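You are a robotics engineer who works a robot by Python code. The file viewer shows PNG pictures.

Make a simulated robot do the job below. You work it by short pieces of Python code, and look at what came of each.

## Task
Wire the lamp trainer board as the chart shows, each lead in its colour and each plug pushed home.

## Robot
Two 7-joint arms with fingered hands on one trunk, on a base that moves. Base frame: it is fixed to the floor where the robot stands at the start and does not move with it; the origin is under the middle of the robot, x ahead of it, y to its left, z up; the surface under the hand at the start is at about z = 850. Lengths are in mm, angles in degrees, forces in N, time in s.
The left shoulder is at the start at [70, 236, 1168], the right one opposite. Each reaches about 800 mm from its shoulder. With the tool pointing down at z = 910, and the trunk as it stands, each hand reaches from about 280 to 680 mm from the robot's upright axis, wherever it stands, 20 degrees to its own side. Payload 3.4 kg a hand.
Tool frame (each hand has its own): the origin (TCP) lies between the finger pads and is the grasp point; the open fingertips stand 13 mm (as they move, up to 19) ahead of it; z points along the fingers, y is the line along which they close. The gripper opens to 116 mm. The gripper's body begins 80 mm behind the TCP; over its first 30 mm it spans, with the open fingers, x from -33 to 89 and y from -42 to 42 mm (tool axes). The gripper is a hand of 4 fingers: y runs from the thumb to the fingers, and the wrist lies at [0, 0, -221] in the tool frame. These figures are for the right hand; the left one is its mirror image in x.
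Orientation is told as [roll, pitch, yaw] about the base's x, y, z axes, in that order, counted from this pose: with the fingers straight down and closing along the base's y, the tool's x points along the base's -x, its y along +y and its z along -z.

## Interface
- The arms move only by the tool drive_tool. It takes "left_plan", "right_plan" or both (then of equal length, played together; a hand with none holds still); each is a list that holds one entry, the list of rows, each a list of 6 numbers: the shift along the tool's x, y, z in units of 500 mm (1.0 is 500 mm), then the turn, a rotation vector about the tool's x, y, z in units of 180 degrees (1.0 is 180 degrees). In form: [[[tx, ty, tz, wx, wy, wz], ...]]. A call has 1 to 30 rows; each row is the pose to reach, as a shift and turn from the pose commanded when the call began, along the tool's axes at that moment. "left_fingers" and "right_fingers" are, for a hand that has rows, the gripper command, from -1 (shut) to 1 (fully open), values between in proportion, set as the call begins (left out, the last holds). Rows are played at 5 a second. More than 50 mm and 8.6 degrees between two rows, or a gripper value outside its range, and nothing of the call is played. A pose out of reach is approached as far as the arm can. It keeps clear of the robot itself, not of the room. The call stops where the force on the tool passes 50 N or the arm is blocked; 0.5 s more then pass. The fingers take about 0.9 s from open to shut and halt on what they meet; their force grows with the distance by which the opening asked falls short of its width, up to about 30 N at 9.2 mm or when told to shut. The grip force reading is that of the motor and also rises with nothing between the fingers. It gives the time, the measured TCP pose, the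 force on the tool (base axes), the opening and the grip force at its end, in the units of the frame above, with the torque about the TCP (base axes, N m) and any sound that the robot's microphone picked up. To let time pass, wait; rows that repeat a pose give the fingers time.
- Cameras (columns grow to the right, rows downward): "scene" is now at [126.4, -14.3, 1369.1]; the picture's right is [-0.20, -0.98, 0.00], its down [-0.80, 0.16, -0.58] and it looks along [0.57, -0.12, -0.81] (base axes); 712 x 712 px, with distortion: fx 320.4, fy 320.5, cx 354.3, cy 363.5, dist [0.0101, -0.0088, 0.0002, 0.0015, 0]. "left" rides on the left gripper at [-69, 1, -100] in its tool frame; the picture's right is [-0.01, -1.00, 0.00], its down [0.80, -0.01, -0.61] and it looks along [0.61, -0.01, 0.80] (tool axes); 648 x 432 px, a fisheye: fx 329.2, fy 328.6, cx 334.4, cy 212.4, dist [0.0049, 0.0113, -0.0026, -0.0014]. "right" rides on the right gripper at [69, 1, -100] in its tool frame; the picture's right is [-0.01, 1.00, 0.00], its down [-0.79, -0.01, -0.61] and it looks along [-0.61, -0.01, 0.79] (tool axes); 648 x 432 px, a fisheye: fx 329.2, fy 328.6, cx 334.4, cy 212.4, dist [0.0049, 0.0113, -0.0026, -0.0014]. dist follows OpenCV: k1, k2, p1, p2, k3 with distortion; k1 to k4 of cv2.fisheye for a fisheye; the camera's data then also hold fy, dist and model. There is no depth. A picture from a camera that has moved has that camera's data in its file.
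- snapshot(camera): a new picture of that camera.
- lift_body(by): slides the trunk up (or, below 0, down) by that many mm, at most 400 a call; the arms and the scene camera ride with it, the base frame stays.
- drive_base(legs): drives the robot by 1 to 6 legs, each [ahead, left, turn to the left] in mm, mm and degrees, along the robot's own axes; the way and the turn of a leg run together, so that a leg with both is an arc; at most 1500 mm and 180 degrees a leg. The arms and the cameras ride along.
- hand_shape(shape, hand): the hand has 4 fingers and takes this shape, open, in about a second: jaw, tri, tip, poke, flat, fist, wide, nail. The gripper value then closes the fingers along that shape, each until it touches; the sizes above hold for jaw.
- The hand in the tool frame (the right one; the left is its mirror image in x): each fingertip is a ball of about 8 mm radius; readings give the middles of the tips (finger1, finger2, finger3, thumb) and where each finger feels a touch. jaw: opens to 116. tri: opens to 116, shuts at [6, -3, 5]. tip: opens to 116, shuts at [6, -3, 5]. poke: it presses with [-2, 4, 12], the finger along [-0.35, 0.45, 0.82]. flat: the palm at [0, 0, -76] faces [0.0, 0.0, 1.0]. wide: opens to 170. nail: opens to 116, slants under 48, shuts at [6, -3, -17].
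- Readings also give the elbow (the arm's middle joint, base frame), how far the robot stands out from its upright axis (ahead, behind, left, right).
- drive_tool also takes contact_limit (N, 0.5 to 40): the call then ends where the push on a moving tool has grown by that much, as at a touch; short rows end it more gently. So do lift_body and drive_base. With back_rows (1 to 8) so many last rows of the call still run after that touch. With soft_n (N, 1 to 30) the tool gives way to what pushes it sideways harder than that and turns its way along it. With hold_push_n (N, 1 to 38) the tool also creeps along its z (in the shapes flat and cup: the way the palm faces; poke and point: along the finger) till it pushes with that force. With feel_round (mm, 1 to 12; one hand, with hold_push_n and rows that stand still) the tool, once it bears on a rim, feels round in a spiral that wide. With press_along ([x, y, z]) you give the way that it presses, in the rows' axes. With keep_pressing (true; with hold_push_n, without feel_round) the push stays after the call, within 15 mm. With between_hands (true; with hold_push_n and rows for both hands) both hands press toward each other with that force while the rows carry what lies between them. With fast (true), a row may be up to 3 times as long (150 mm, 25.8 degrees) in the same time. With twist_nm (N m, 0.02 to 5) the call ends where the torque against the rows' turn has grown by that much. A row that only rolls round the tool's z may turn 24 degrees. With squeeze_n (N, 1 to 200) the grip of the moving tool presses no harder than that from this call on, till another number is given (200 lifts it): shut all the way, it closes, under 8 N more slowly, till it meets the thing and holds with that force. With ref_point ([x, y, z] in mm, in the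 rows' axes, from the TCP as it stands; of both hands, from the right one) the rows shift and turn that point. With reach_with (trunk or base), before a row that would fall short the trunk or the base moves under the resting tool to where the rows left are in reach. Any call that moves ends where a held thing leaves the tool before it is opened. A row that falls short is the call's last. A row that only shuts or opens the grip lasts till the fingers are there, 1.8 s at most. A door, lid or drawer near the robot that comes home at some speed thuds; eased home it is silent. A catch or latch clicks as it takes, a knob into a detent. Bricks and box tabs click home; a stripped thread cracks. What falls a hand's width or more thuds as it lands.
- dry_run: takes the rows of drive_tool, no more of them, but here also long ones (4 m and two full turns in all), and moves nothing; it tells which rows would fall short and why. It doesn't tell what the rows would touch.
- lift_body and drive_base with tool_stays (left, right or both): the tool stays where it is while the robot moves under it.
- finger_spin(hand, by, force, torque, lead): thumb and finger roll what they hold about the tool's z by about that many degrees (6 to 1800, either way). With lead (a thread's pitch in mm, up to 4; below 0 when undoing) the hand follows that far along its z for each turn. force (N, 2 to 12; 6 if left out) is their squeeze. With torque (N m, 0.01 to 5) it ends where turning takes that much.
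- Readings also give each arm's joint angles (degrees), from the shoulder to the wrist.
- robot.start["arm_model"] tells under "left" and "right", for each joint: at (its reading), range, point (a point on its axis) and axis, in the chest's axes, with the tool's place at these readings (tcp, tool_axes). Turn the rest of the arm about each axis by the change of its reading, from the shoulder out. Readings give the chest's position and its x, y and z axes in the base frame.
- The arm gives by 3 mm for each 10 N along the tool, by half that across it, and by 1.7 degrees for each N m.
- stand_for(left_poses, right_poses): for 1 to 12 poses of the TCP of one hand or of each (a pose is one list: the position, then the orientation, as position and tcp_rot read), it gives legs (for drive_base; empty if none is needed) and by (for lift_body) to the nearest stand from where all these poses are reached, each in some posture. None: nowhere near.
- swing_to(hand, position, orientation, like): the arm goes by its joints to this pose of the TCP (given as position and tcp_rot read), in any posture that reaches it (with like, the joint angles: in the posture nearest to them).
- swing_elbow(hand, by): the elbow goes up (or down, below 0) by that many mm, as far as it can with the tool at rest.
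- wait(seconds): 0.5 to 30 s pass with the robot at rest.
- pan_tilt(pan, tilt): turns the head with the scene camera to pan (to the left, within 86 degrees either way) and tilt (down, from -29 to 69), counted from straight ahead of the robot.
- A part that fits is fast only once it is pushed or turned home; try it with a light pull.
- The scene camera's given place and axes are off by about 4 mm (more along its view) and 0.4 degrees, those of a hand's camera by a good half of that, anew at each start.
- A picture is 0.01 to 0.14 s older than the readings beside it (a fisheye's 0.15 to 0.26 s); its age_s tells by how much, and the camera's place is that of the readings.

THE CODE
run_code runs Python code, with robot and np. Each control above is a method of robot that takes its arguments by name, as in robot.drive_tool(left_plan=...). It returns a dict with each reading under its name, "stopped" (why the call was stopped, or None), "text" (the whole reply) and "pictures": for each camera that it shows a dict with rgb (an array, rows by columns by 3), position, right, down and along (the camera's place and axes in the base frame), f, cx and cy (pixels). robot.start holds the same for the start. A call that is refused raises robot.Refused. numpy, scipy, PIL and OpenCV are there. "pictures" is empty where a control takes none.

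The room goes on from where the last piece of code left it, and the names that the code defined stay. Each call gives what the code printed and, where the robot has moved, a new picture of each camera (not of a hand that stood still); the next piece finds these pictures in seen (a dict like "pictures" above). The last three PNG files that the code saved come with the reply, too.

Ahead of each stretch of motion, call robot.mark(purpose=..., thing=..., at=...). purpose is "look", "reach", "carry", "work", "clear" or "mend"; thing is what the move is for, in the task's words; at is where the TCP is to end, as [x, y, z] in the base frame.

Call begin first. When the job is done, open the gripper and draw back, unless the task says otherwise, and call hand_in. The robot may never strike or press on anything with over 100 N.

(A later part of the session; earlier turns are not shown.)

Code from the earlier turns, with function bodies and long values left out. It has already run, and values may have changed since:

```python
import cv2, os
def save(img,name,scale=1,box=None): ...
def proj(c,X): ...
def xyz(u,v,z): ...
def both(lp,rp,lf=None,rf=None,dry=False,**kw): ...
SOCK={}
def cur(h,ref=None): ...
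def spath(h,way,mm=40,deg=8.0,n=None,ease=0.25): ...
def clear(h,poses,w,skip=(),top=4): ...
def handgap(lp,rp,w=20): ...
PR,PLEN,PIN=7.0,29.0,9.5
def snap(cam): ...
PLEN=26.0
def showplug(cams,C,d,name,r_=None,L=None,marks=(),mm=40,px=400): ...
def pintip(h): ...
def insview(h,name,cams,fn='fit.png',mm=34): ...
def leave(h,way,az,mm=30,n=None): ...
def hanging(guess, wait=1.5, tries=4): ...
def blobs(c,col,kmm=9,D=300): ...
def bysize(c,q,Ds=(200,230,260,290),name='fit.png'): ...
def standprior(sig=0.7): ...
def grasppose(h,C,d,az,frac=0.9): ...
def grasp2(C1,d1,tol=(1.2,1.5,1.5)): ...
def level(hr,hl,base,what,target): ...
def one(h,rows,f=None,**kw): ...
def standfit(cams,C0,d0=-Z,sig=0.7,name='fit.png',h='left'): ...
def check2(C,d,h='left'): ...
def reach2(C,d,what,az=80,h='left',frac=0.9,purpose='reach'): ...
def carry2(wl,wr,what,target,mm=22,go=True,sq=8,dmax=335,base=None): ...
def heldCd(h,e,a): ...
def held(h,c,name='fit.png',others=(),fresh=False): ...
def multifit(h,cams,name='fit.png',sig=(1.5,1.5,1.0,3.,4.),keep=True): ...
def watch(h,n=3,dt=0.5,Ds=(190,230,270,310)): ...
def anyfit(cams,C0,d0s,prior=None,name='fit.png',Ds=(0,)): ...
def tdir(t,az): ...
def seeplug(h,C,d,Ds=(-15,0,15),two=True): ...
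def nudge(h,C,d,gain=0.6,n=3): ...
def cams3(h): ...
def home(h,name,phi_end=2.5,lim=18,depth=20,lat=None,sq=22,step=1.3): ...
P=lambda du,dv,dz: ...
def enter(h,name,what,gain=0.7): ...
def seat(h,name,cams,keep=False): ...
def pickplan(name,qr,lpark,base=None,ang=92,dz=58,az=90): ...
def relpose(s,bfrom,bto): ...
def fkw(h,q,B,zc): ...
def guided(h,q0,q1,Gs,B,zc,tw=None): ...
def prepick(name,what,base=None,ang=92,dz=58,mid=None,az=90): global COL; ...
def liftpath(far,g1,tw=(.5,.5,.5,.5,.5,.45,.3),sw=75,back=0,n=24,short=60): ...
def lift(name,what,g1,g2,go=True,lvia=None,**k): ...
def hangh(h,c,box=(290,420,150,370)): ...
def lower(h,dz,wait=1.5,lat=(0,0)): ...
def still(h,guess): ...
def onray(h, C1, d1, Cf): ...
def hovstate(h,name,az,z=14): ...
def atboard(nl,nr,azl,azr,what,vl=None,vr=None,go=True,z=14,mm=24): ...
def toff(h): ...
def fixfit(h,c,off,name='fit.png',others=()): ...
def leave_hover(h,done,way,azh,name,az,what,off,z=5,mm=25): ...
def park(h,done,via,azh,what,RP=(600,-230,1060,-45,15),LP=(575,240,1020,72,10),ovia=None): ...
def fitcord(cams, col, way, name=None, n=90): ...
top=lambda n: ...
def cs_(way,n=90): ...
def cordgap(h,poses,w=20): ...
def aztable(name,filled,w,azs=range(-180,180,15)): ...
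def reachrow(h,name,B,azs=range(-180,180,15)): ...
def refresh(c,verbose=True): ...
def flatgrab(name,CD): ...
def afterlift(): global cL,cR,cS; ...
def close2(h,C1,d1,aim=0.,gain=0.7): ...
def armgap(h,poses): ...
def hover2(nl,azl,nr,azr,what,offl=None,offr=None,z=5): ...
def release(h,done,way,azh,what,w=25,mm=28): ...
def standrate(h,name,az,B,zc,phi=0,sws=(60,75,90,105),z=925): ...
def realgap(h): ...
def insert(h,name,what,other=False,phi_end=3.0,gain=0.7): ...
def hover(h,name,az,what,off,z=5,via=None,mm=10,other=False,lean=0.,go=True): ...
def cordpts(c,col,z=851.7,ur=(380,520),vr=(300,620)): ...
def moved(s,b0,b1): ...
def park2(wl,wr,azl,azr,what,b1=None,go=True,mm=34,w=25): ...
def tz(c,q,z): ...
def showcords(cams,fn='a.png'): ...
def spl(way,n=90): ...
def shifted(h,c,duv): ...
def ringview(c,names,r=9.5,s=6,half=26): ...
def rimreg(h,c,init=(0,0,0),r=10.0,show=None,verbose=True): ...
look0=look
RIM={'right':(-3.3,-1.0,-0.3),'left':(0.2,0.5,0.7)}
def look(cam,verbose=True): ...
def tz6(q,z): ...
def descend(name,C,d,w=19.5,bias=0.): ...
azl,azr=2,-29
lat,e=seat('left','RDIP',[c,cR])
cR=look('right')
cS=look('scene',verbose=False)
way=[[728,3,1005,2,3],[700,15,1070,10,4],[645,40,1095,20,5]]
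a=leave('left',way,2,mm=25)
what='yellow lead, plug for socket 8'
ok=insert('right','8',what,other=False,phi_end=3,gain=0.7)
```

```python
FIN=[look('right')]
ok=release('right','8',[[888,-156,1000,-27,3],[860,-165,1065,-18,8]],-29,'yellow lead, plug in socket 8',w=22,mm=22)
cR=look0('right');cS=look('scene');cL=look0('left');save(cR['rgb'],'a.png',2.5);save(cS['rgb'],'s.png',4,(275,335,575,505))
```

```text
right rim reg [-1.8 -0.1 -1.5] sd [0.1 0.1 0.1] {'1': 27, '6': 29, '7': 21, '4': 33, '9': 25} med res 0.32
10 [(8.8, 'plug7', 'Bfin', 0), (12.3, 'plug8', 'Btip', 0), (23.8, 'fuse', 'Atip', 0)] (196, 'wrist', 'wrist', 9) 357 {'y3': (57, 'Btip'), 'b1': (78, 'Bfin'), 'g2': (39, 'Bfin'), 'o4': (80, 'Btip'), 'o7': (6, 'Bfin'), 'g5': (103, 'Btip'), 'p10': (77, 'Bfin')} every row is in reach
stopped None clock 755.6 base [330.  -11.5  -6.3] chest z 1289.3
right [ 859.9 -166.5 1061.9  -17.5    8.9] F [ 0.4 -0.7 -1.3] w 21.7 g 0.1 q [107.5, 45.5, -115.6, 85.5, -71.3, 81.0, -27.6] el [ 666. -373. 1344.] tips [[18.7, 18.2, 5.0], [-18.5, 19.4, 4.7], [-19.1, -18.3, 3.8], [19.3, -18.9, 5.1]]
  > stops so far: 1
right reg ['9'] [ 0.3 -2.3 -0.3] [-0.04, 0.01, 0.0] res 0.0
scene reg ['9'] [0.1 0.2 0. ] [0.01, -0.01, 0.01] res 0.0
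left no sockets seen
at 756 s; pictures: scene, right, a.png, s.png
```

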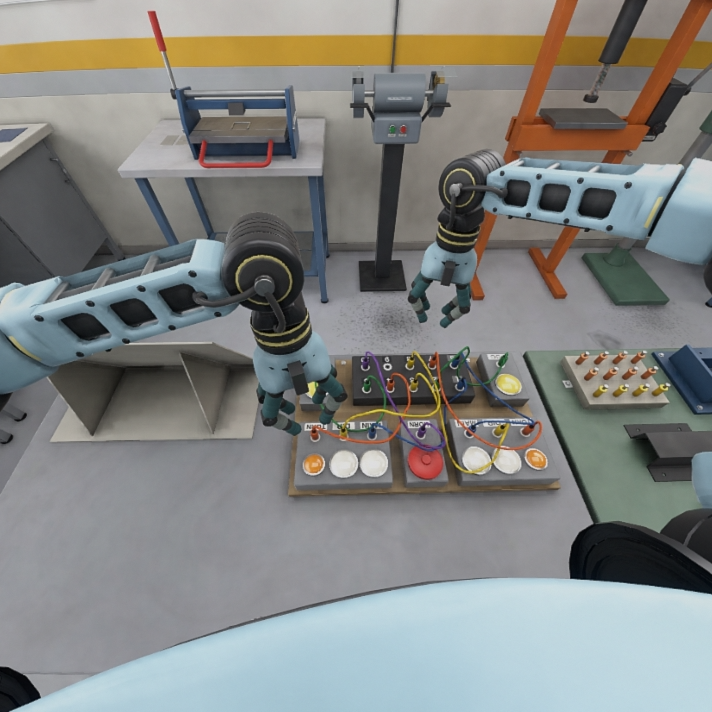

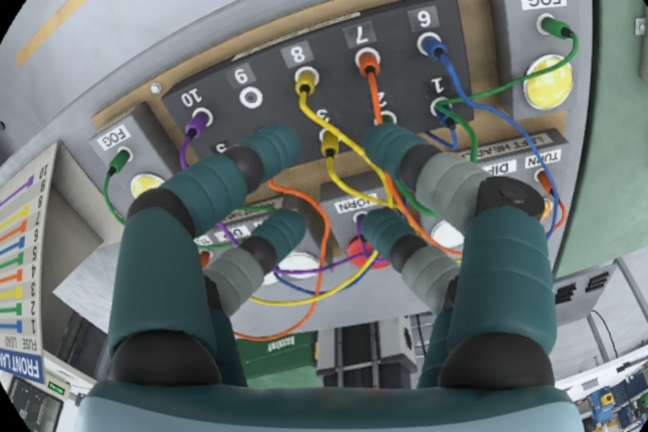

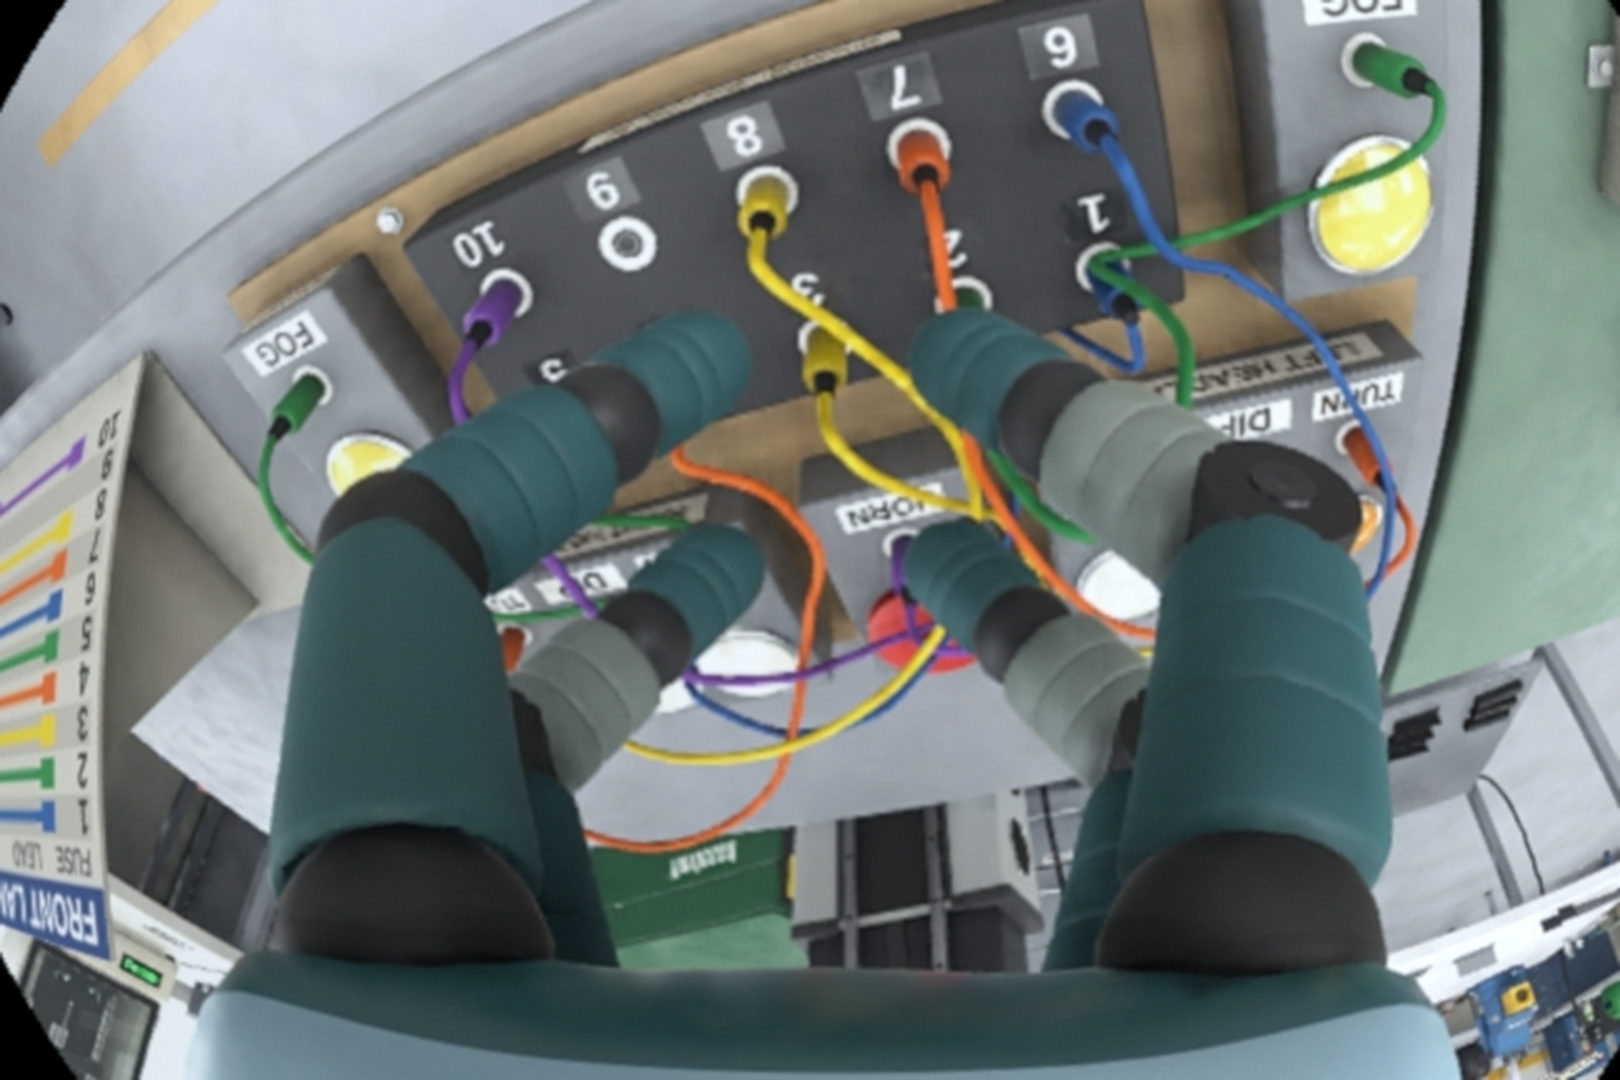

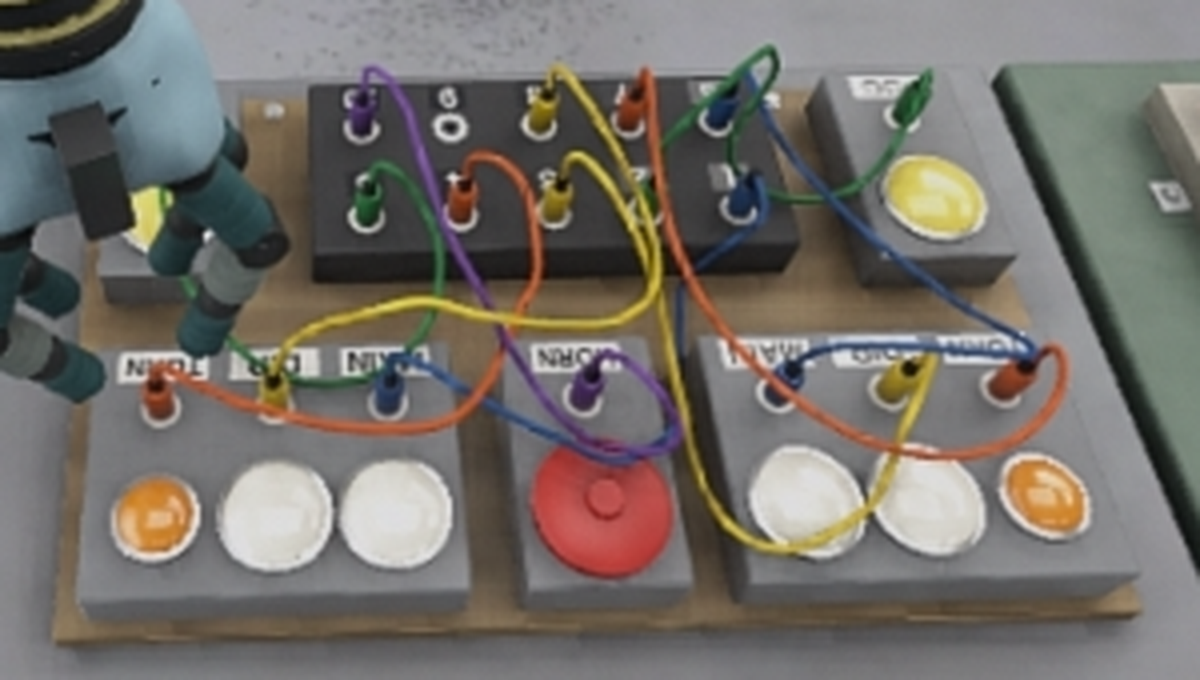

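```python
import inspect
from PIL import Image
s=robot.snapshot(camera='scene')
im=s['pictures']['scene']['rgb']
Image.fromarray(im).resize((1424,1424),Image.LANCZOS).save('/tmp/fin_s.png')
print(s['text'][:1500])
```

```text
taken
at 756 s; pictures: fin_s.png
```

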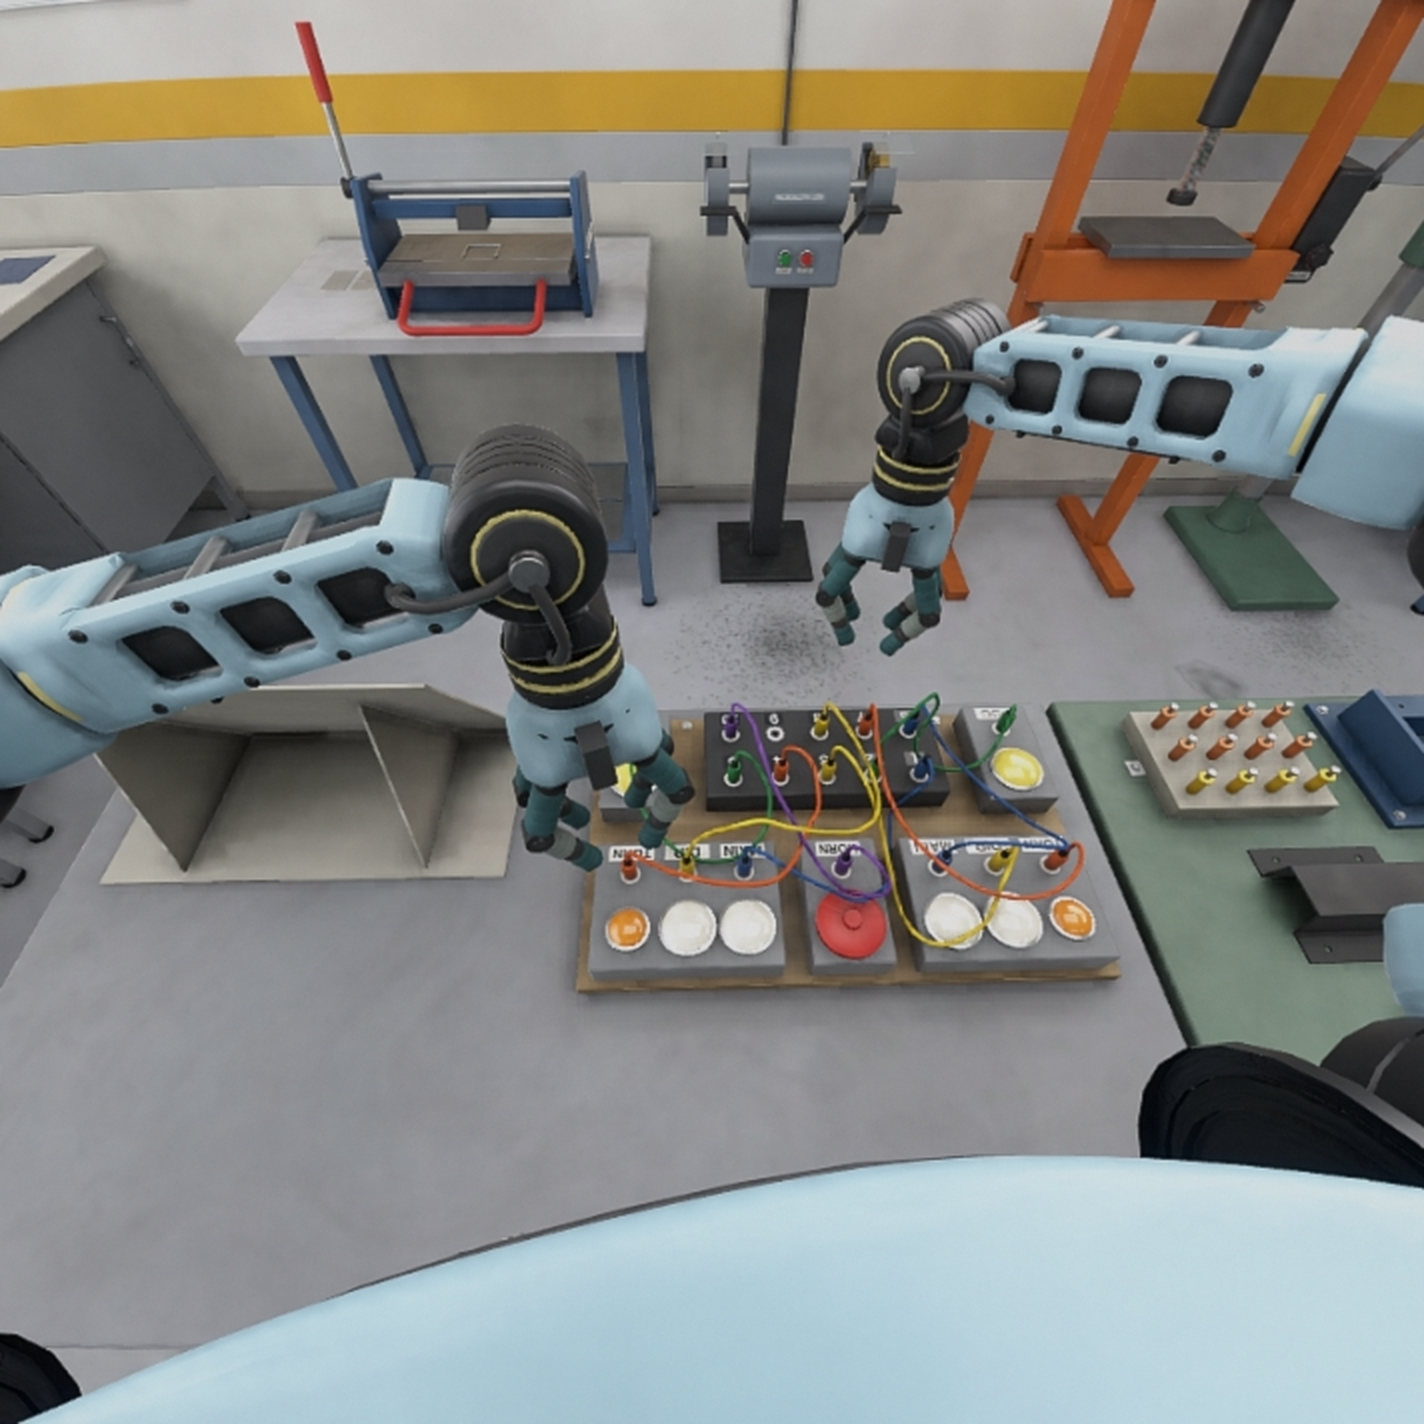

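```python
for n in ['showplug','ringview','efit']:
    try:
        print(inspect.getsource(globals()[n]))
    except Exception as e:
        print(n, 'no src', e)
r=robot.snapshot(camera='right')['pictures']['right']; l=robot.snapshot(camera='left')['pictures']['left']
Image.fromarray(r['rgb']).resize((1620,1080),Image.LANCZOS).save('/tmp/fin_r.png')
Image.fromarray(l['rgb']).resize((1620,1080),Image.LANCZOS).save('/tmp/fin_l.png')
Image.fromarray(im[335:505,280:570]).resize((1740,1020),Image.LANCZOS).save('/tmp/fin_sz.png')
print(cur('right',-20),cur('left',20))
rp=spath('right',[cur('right',-20),[770,-240,1110,-30,10],[670,-290,1120,-40,12]],mm=34)
lp=spath('left',[cur('left',20),[635,45,1120,15,5]],n=len(rp))
print(len(rp)); print(both(lp,rp,dry=True))
print(clear('right',rp,116)); print(clear('left',lp,116)); print(handgap(lp,rp,116))
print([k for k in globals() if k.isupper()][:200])
```

```text
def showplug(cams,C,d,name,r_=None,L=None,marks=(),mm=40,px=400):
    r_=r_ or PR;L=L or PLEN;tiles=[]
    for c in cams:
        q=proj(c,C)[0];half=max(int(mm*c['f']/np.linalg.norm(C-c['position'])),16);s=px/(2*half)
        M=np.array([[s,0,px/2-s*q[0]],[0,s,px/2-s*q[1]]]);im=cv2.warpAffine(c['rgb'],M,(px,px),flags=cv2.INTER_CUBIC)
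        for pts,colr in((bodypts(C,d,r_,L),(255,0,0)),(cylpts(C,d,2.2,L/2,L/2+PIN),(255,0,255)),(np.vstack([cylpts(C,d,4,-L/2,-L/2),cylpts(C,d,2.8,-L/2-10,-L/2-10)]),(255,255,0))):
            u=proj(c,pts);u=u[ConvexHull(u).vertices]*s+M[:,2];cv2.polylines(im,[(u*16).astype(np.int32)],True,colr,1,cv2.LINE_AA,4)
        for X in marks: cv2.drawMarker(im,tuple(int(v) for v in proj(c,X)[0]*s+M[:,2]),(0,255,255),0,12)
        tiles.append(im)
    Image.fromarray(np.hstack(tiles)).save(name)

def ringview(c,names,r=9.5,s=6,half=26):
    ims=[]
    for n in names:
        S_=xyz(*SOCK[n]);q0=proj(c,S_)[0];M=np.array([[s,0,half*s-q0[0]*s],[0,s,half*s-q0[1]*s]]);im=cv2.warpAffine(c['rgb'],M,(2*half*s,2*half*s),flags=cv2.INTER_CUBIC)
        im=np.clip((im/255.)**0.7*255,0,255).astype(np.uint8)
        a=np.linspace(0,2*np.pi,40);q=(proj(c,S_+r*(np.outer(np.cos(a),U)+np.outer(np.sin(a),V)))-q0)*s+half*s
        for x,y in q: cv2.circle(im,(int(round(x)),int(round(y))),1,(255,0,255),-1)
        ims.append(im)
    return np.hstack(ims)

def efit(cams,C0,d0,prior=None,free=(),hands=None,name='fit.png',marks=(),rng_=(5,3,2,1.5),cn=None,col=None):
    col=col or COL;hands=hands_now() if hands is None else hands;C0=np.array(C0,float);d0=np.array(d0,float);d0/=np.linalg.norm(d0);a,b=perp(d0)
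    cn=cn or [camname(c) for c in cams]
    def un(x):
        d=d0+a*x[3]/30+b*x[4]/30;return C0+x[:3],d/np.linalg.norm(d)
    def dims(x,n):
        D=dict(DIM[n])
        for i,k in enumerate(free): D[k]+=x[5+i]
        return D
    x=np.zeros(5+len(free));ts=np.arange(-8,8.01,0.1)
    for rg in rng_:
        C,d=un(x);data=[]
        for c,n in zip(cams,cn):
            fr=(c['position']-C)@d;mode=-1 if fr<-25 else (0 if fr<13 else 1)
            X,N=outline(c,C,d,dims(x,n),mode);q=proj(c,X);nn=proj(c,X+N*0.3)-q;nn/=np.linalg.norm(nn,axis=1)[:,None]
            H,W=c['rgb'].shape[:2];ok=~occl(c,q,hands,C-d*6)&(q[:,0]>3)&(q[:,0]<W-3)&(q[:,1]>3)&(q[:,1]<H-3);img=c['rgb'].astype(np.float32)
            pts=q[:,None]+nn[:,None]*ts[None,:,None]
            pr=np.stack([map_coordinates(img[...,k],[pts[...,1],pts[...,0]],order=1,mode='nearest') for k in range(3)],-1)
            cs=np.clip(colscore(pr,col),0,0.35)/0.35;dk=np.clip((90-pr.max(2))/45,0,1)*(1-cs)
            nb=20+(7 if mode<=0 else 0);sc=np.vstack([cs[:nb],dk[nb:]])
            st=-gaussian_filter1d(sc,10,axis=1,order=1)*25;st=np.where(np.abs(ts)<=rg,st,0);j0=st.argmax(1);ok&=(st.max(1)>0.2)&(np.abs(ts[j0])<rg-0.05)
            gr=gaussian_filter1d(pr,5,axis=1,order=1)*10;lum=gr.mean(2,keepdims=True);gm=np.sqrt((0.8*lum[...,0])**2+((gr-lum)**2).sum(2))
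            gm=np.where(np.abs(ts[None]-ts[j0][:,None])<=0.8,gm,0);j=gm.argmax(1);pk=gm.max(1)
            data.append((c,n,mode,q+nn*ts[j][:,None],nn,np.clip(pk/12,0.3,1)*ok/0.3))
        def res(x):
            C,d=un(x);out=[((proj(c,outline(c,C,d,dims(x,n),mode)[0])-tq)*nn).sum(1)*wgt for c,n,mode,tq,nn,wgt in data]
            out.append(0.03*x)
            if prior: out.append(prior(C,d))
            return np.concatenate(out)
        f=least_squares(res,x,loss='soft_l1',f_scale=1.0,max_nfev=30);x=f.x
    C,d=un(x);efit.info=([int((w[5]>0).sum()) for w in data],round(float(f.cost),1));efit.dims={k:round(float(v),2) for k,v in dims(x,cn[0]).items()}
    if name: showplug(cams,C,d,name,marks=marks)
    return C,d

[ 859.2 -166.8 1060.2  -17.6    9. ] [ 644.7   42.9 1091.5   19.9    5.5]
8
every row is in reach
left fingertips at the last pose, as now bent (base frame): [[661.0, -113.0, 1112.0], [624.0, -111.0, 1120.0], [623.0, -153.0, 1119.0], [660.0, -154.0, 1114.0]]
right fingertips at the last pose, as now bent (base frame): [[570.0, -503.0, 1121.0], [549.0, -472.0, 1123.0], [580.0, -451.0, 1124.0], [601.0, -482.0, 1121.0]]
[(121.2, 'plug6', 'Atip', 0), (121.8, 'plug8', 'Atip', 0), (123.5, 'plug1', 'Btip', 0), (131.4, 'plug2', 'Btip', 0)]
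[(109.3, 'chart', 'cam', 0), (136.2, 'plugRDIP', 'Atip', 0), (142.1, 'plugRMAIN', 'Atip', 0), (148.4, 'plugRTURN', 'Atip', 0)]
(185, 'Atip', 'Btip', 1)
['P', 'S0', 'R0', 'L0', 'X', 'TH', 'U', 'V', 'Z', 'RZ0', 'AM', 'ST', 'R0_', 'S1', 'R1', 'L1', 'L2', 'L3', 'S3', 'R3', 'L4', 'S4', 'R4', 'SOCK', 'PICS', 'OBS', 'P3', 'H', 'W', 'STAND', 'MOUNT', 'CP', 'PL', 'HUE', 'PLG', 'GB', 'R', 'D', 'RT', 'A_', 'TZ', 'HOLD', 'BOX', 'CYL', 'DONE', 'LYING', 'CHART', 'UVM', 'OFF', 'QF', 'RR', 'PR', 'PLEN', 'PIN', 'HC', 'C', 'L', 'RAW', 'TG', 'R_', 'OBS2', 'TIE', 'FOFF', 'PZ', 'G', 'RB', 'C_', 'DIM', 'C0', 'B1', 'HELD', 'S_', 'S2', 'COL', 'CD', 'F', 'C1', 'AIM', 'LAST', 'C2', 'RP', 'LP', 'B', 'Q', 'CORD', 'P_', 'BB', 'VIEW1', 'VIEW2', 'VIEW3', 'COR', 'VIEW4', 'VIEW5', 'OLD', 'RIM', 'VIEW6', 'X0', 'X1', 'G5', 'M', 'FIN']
at 756 s; pictures: scene, fin_r.png, fin_l.png, fin_sz.png
```

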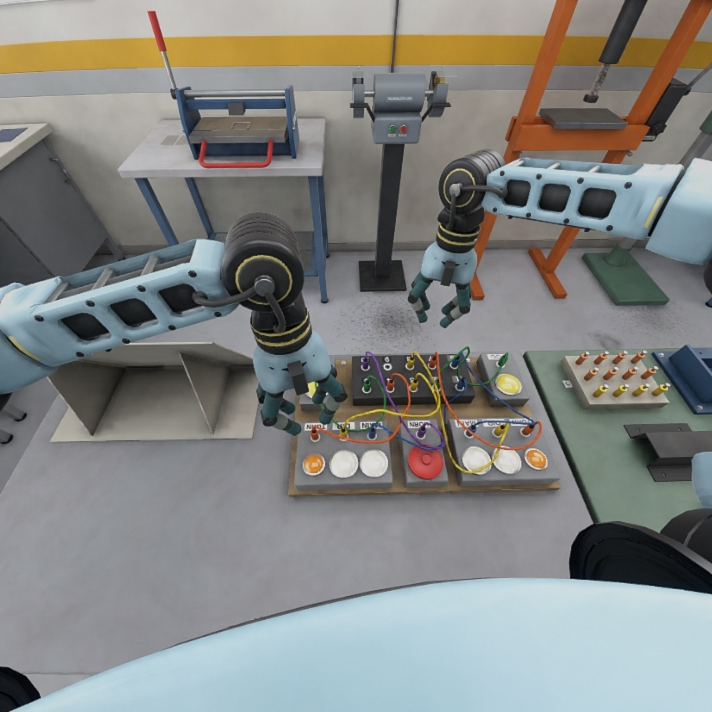

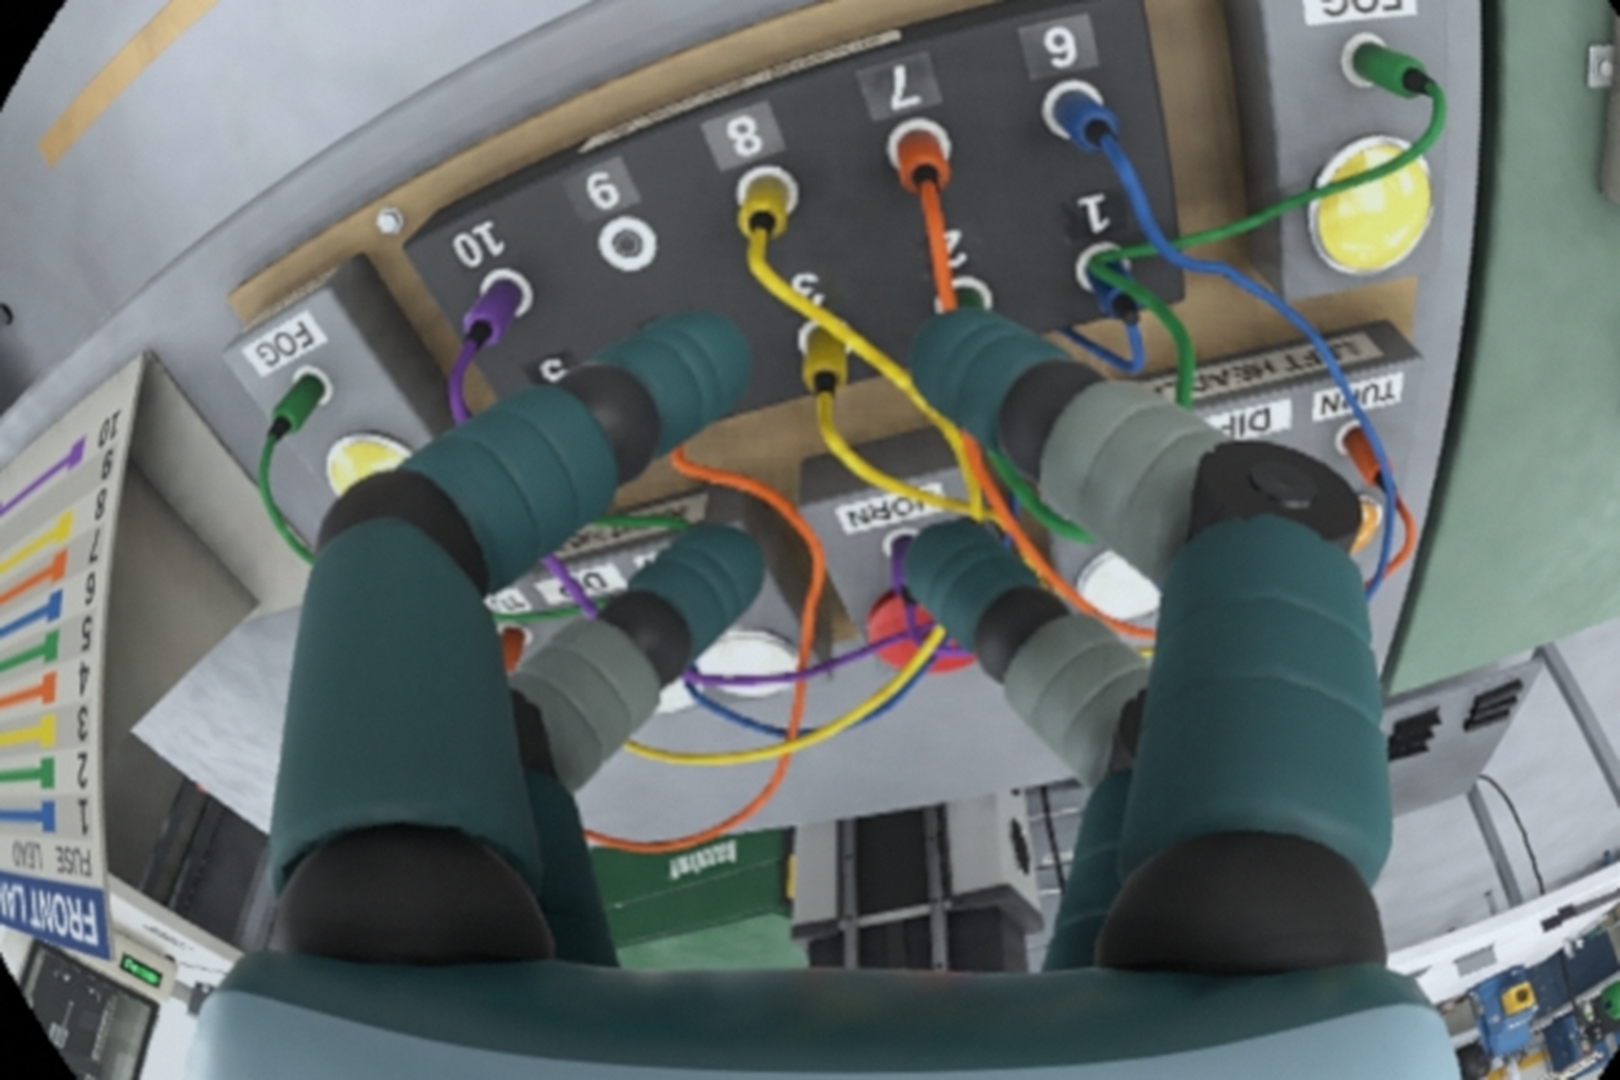

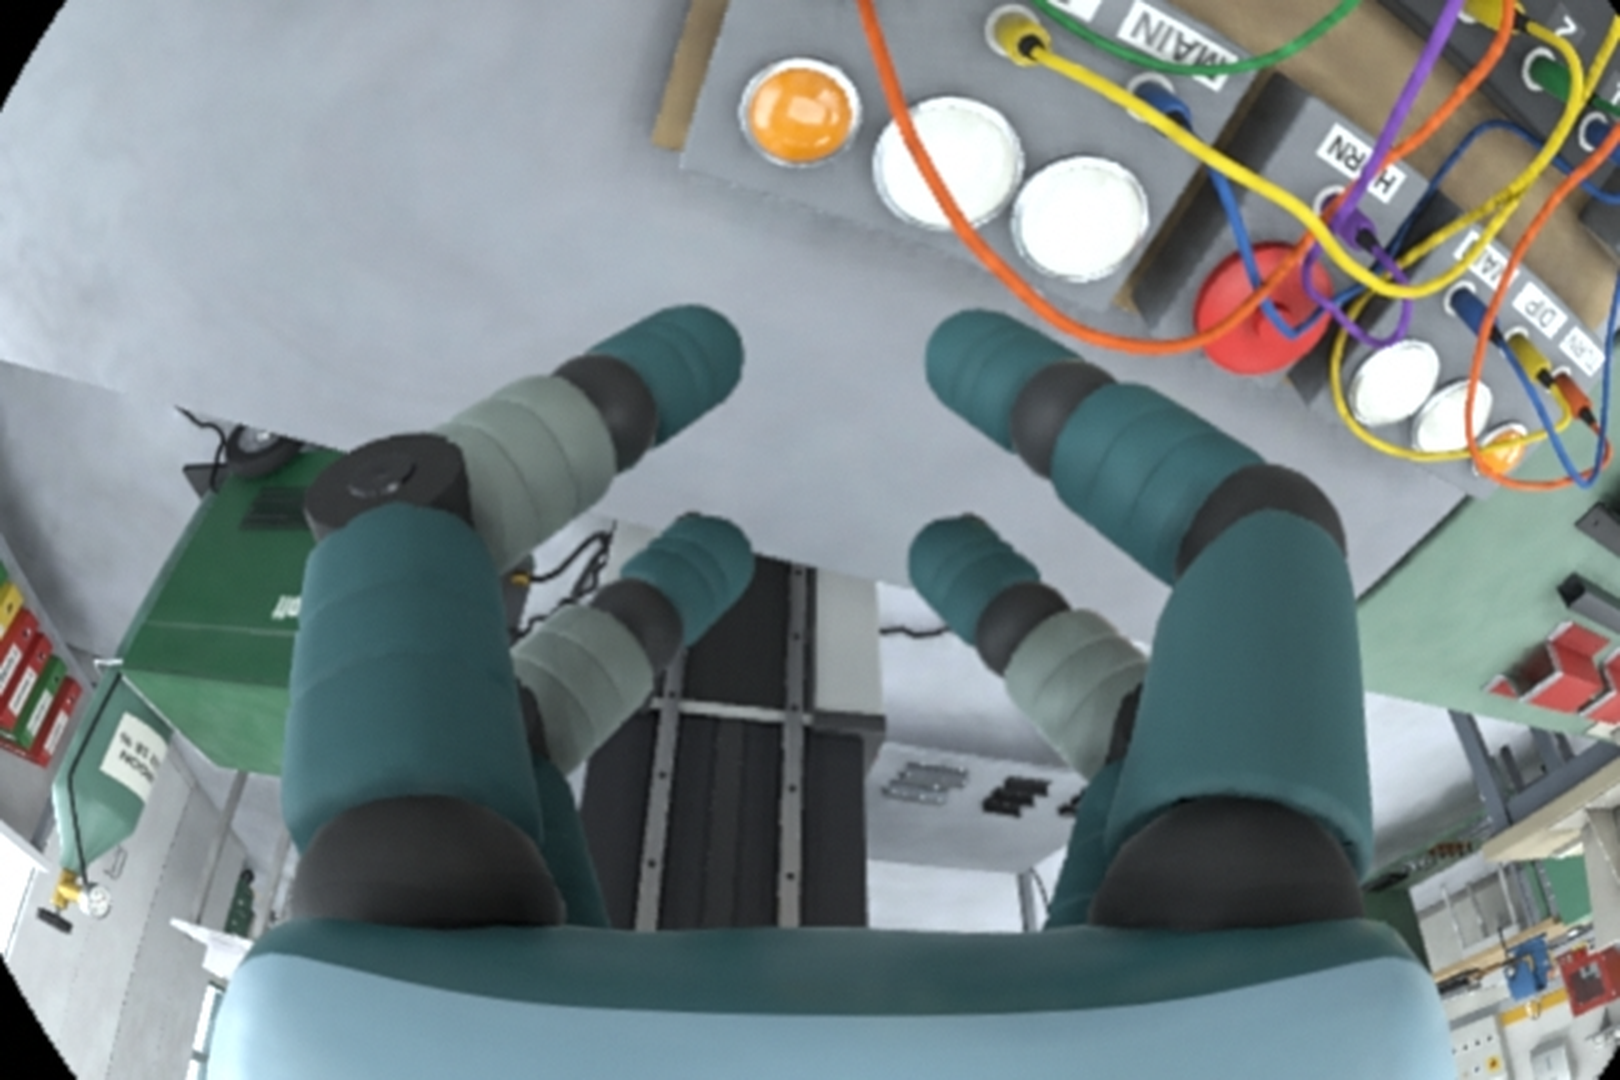

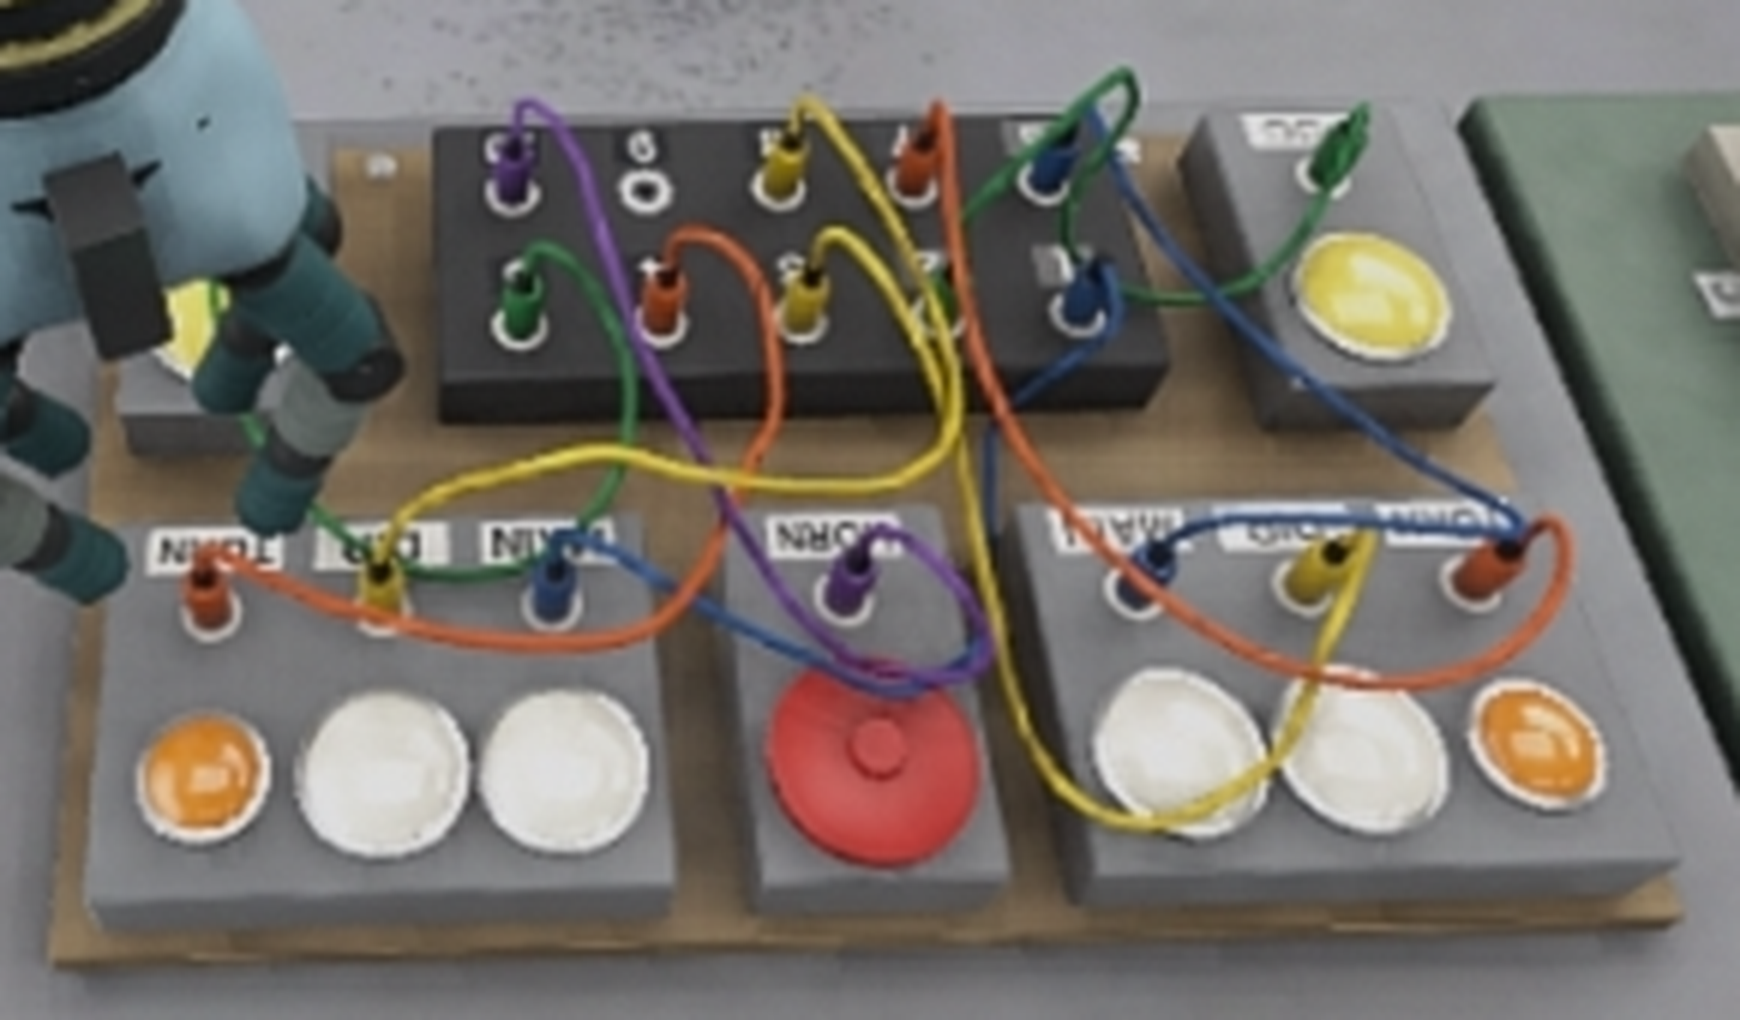

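```python
print(SOCK, PR, PLEN, PIN)
sc=robot.snapshot(camera='scene')['pictures']['scene']
print(cR.keys(), r.keys())
def tile(c,n,mm=32,px=260):
    S_=xyz(*SOCK[n]); C=S_+np.array([0,0,PLEN/2+0.5]); d=np.array([0,0,-1.])
    q=proj(c,C)[0];H,W=c['rgb'].shape[:2]
    if not(0<q[0]<W and 0<q[1]<H): return None
    showplug([c],C,d,'/tmp/_t.jpg',mm=mm,px=px)
    t=np.array(Image.open('/tmp/_t.jpg')); cv2.putText(t,str(n),(4,18),0,0.6,(255,255,255),2); return t
for nm,c in (('S',cS),('R',cR),('L',cL)):
    ts=[t for t in (tile(c,n) for n in SOCK) if t is not None]
    while len(ts)%5: ts.append(np.zeros_like(ts[0]))
    Image.fromarray(np.vstack([np.hstack(ts[i:i+5]) for i in range(0,len(ts),5)])).save(f'/tmp/ov{nm}.png')
```

```text
{'1': array([ 814.1, -247.9,  900.5]), '6': array([ 872.2, -247.9,  900.4]), '2': array([ 814. , -197.7,  900.4]), '7': array([ 872.1, -197.8,  900.4]), '3': array([ 814. , -147.7,  900.4]), '8': array([ 872.1, -147.7,  900.3]), '4': array([813.9, -97.7, 900.4]), '9': array([872. , -97.6, 900.4]), '5': array([813.9, -47.5, 900.4]), '10': array([871.9, -47.5, 900.4]), 'RTURN': array([707.7,  57.7, 900.4]), 'RDIP': array([707.7,   2.6, 900.4]), 'RMAIN': array([707.8, -52.5, 900.5]), 'HORN': array([ 707.7, -147.7,  900.6]), 'LMAIN': array([ 707.9, -243. ,  900.6]), 'LDIP': array([ 708. , -298.1,  900.7]), 'LTURN': array([ 708.1, -353.2,  900.7]), 'RFOG': array([871.8,  57.7, 900.4]), 'LFOG': array([ 872.2, -353.2,  900.5])} 7.0 26.0 9.5
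dict_keys(['position', 'right', 'down', 'along', 'f', 'cx', 'cy', 'fy', 'dist', 'model', 'age_s', 'rgb']) dict_keys(['position', 'right', 'down', 'along', 'f', 'cx', 'cy', 'fy', 'dist', 'model', 'age_s', 'rgb'])
at 756 s; pictures: ovS.png, ovR.png, ovL.png
```

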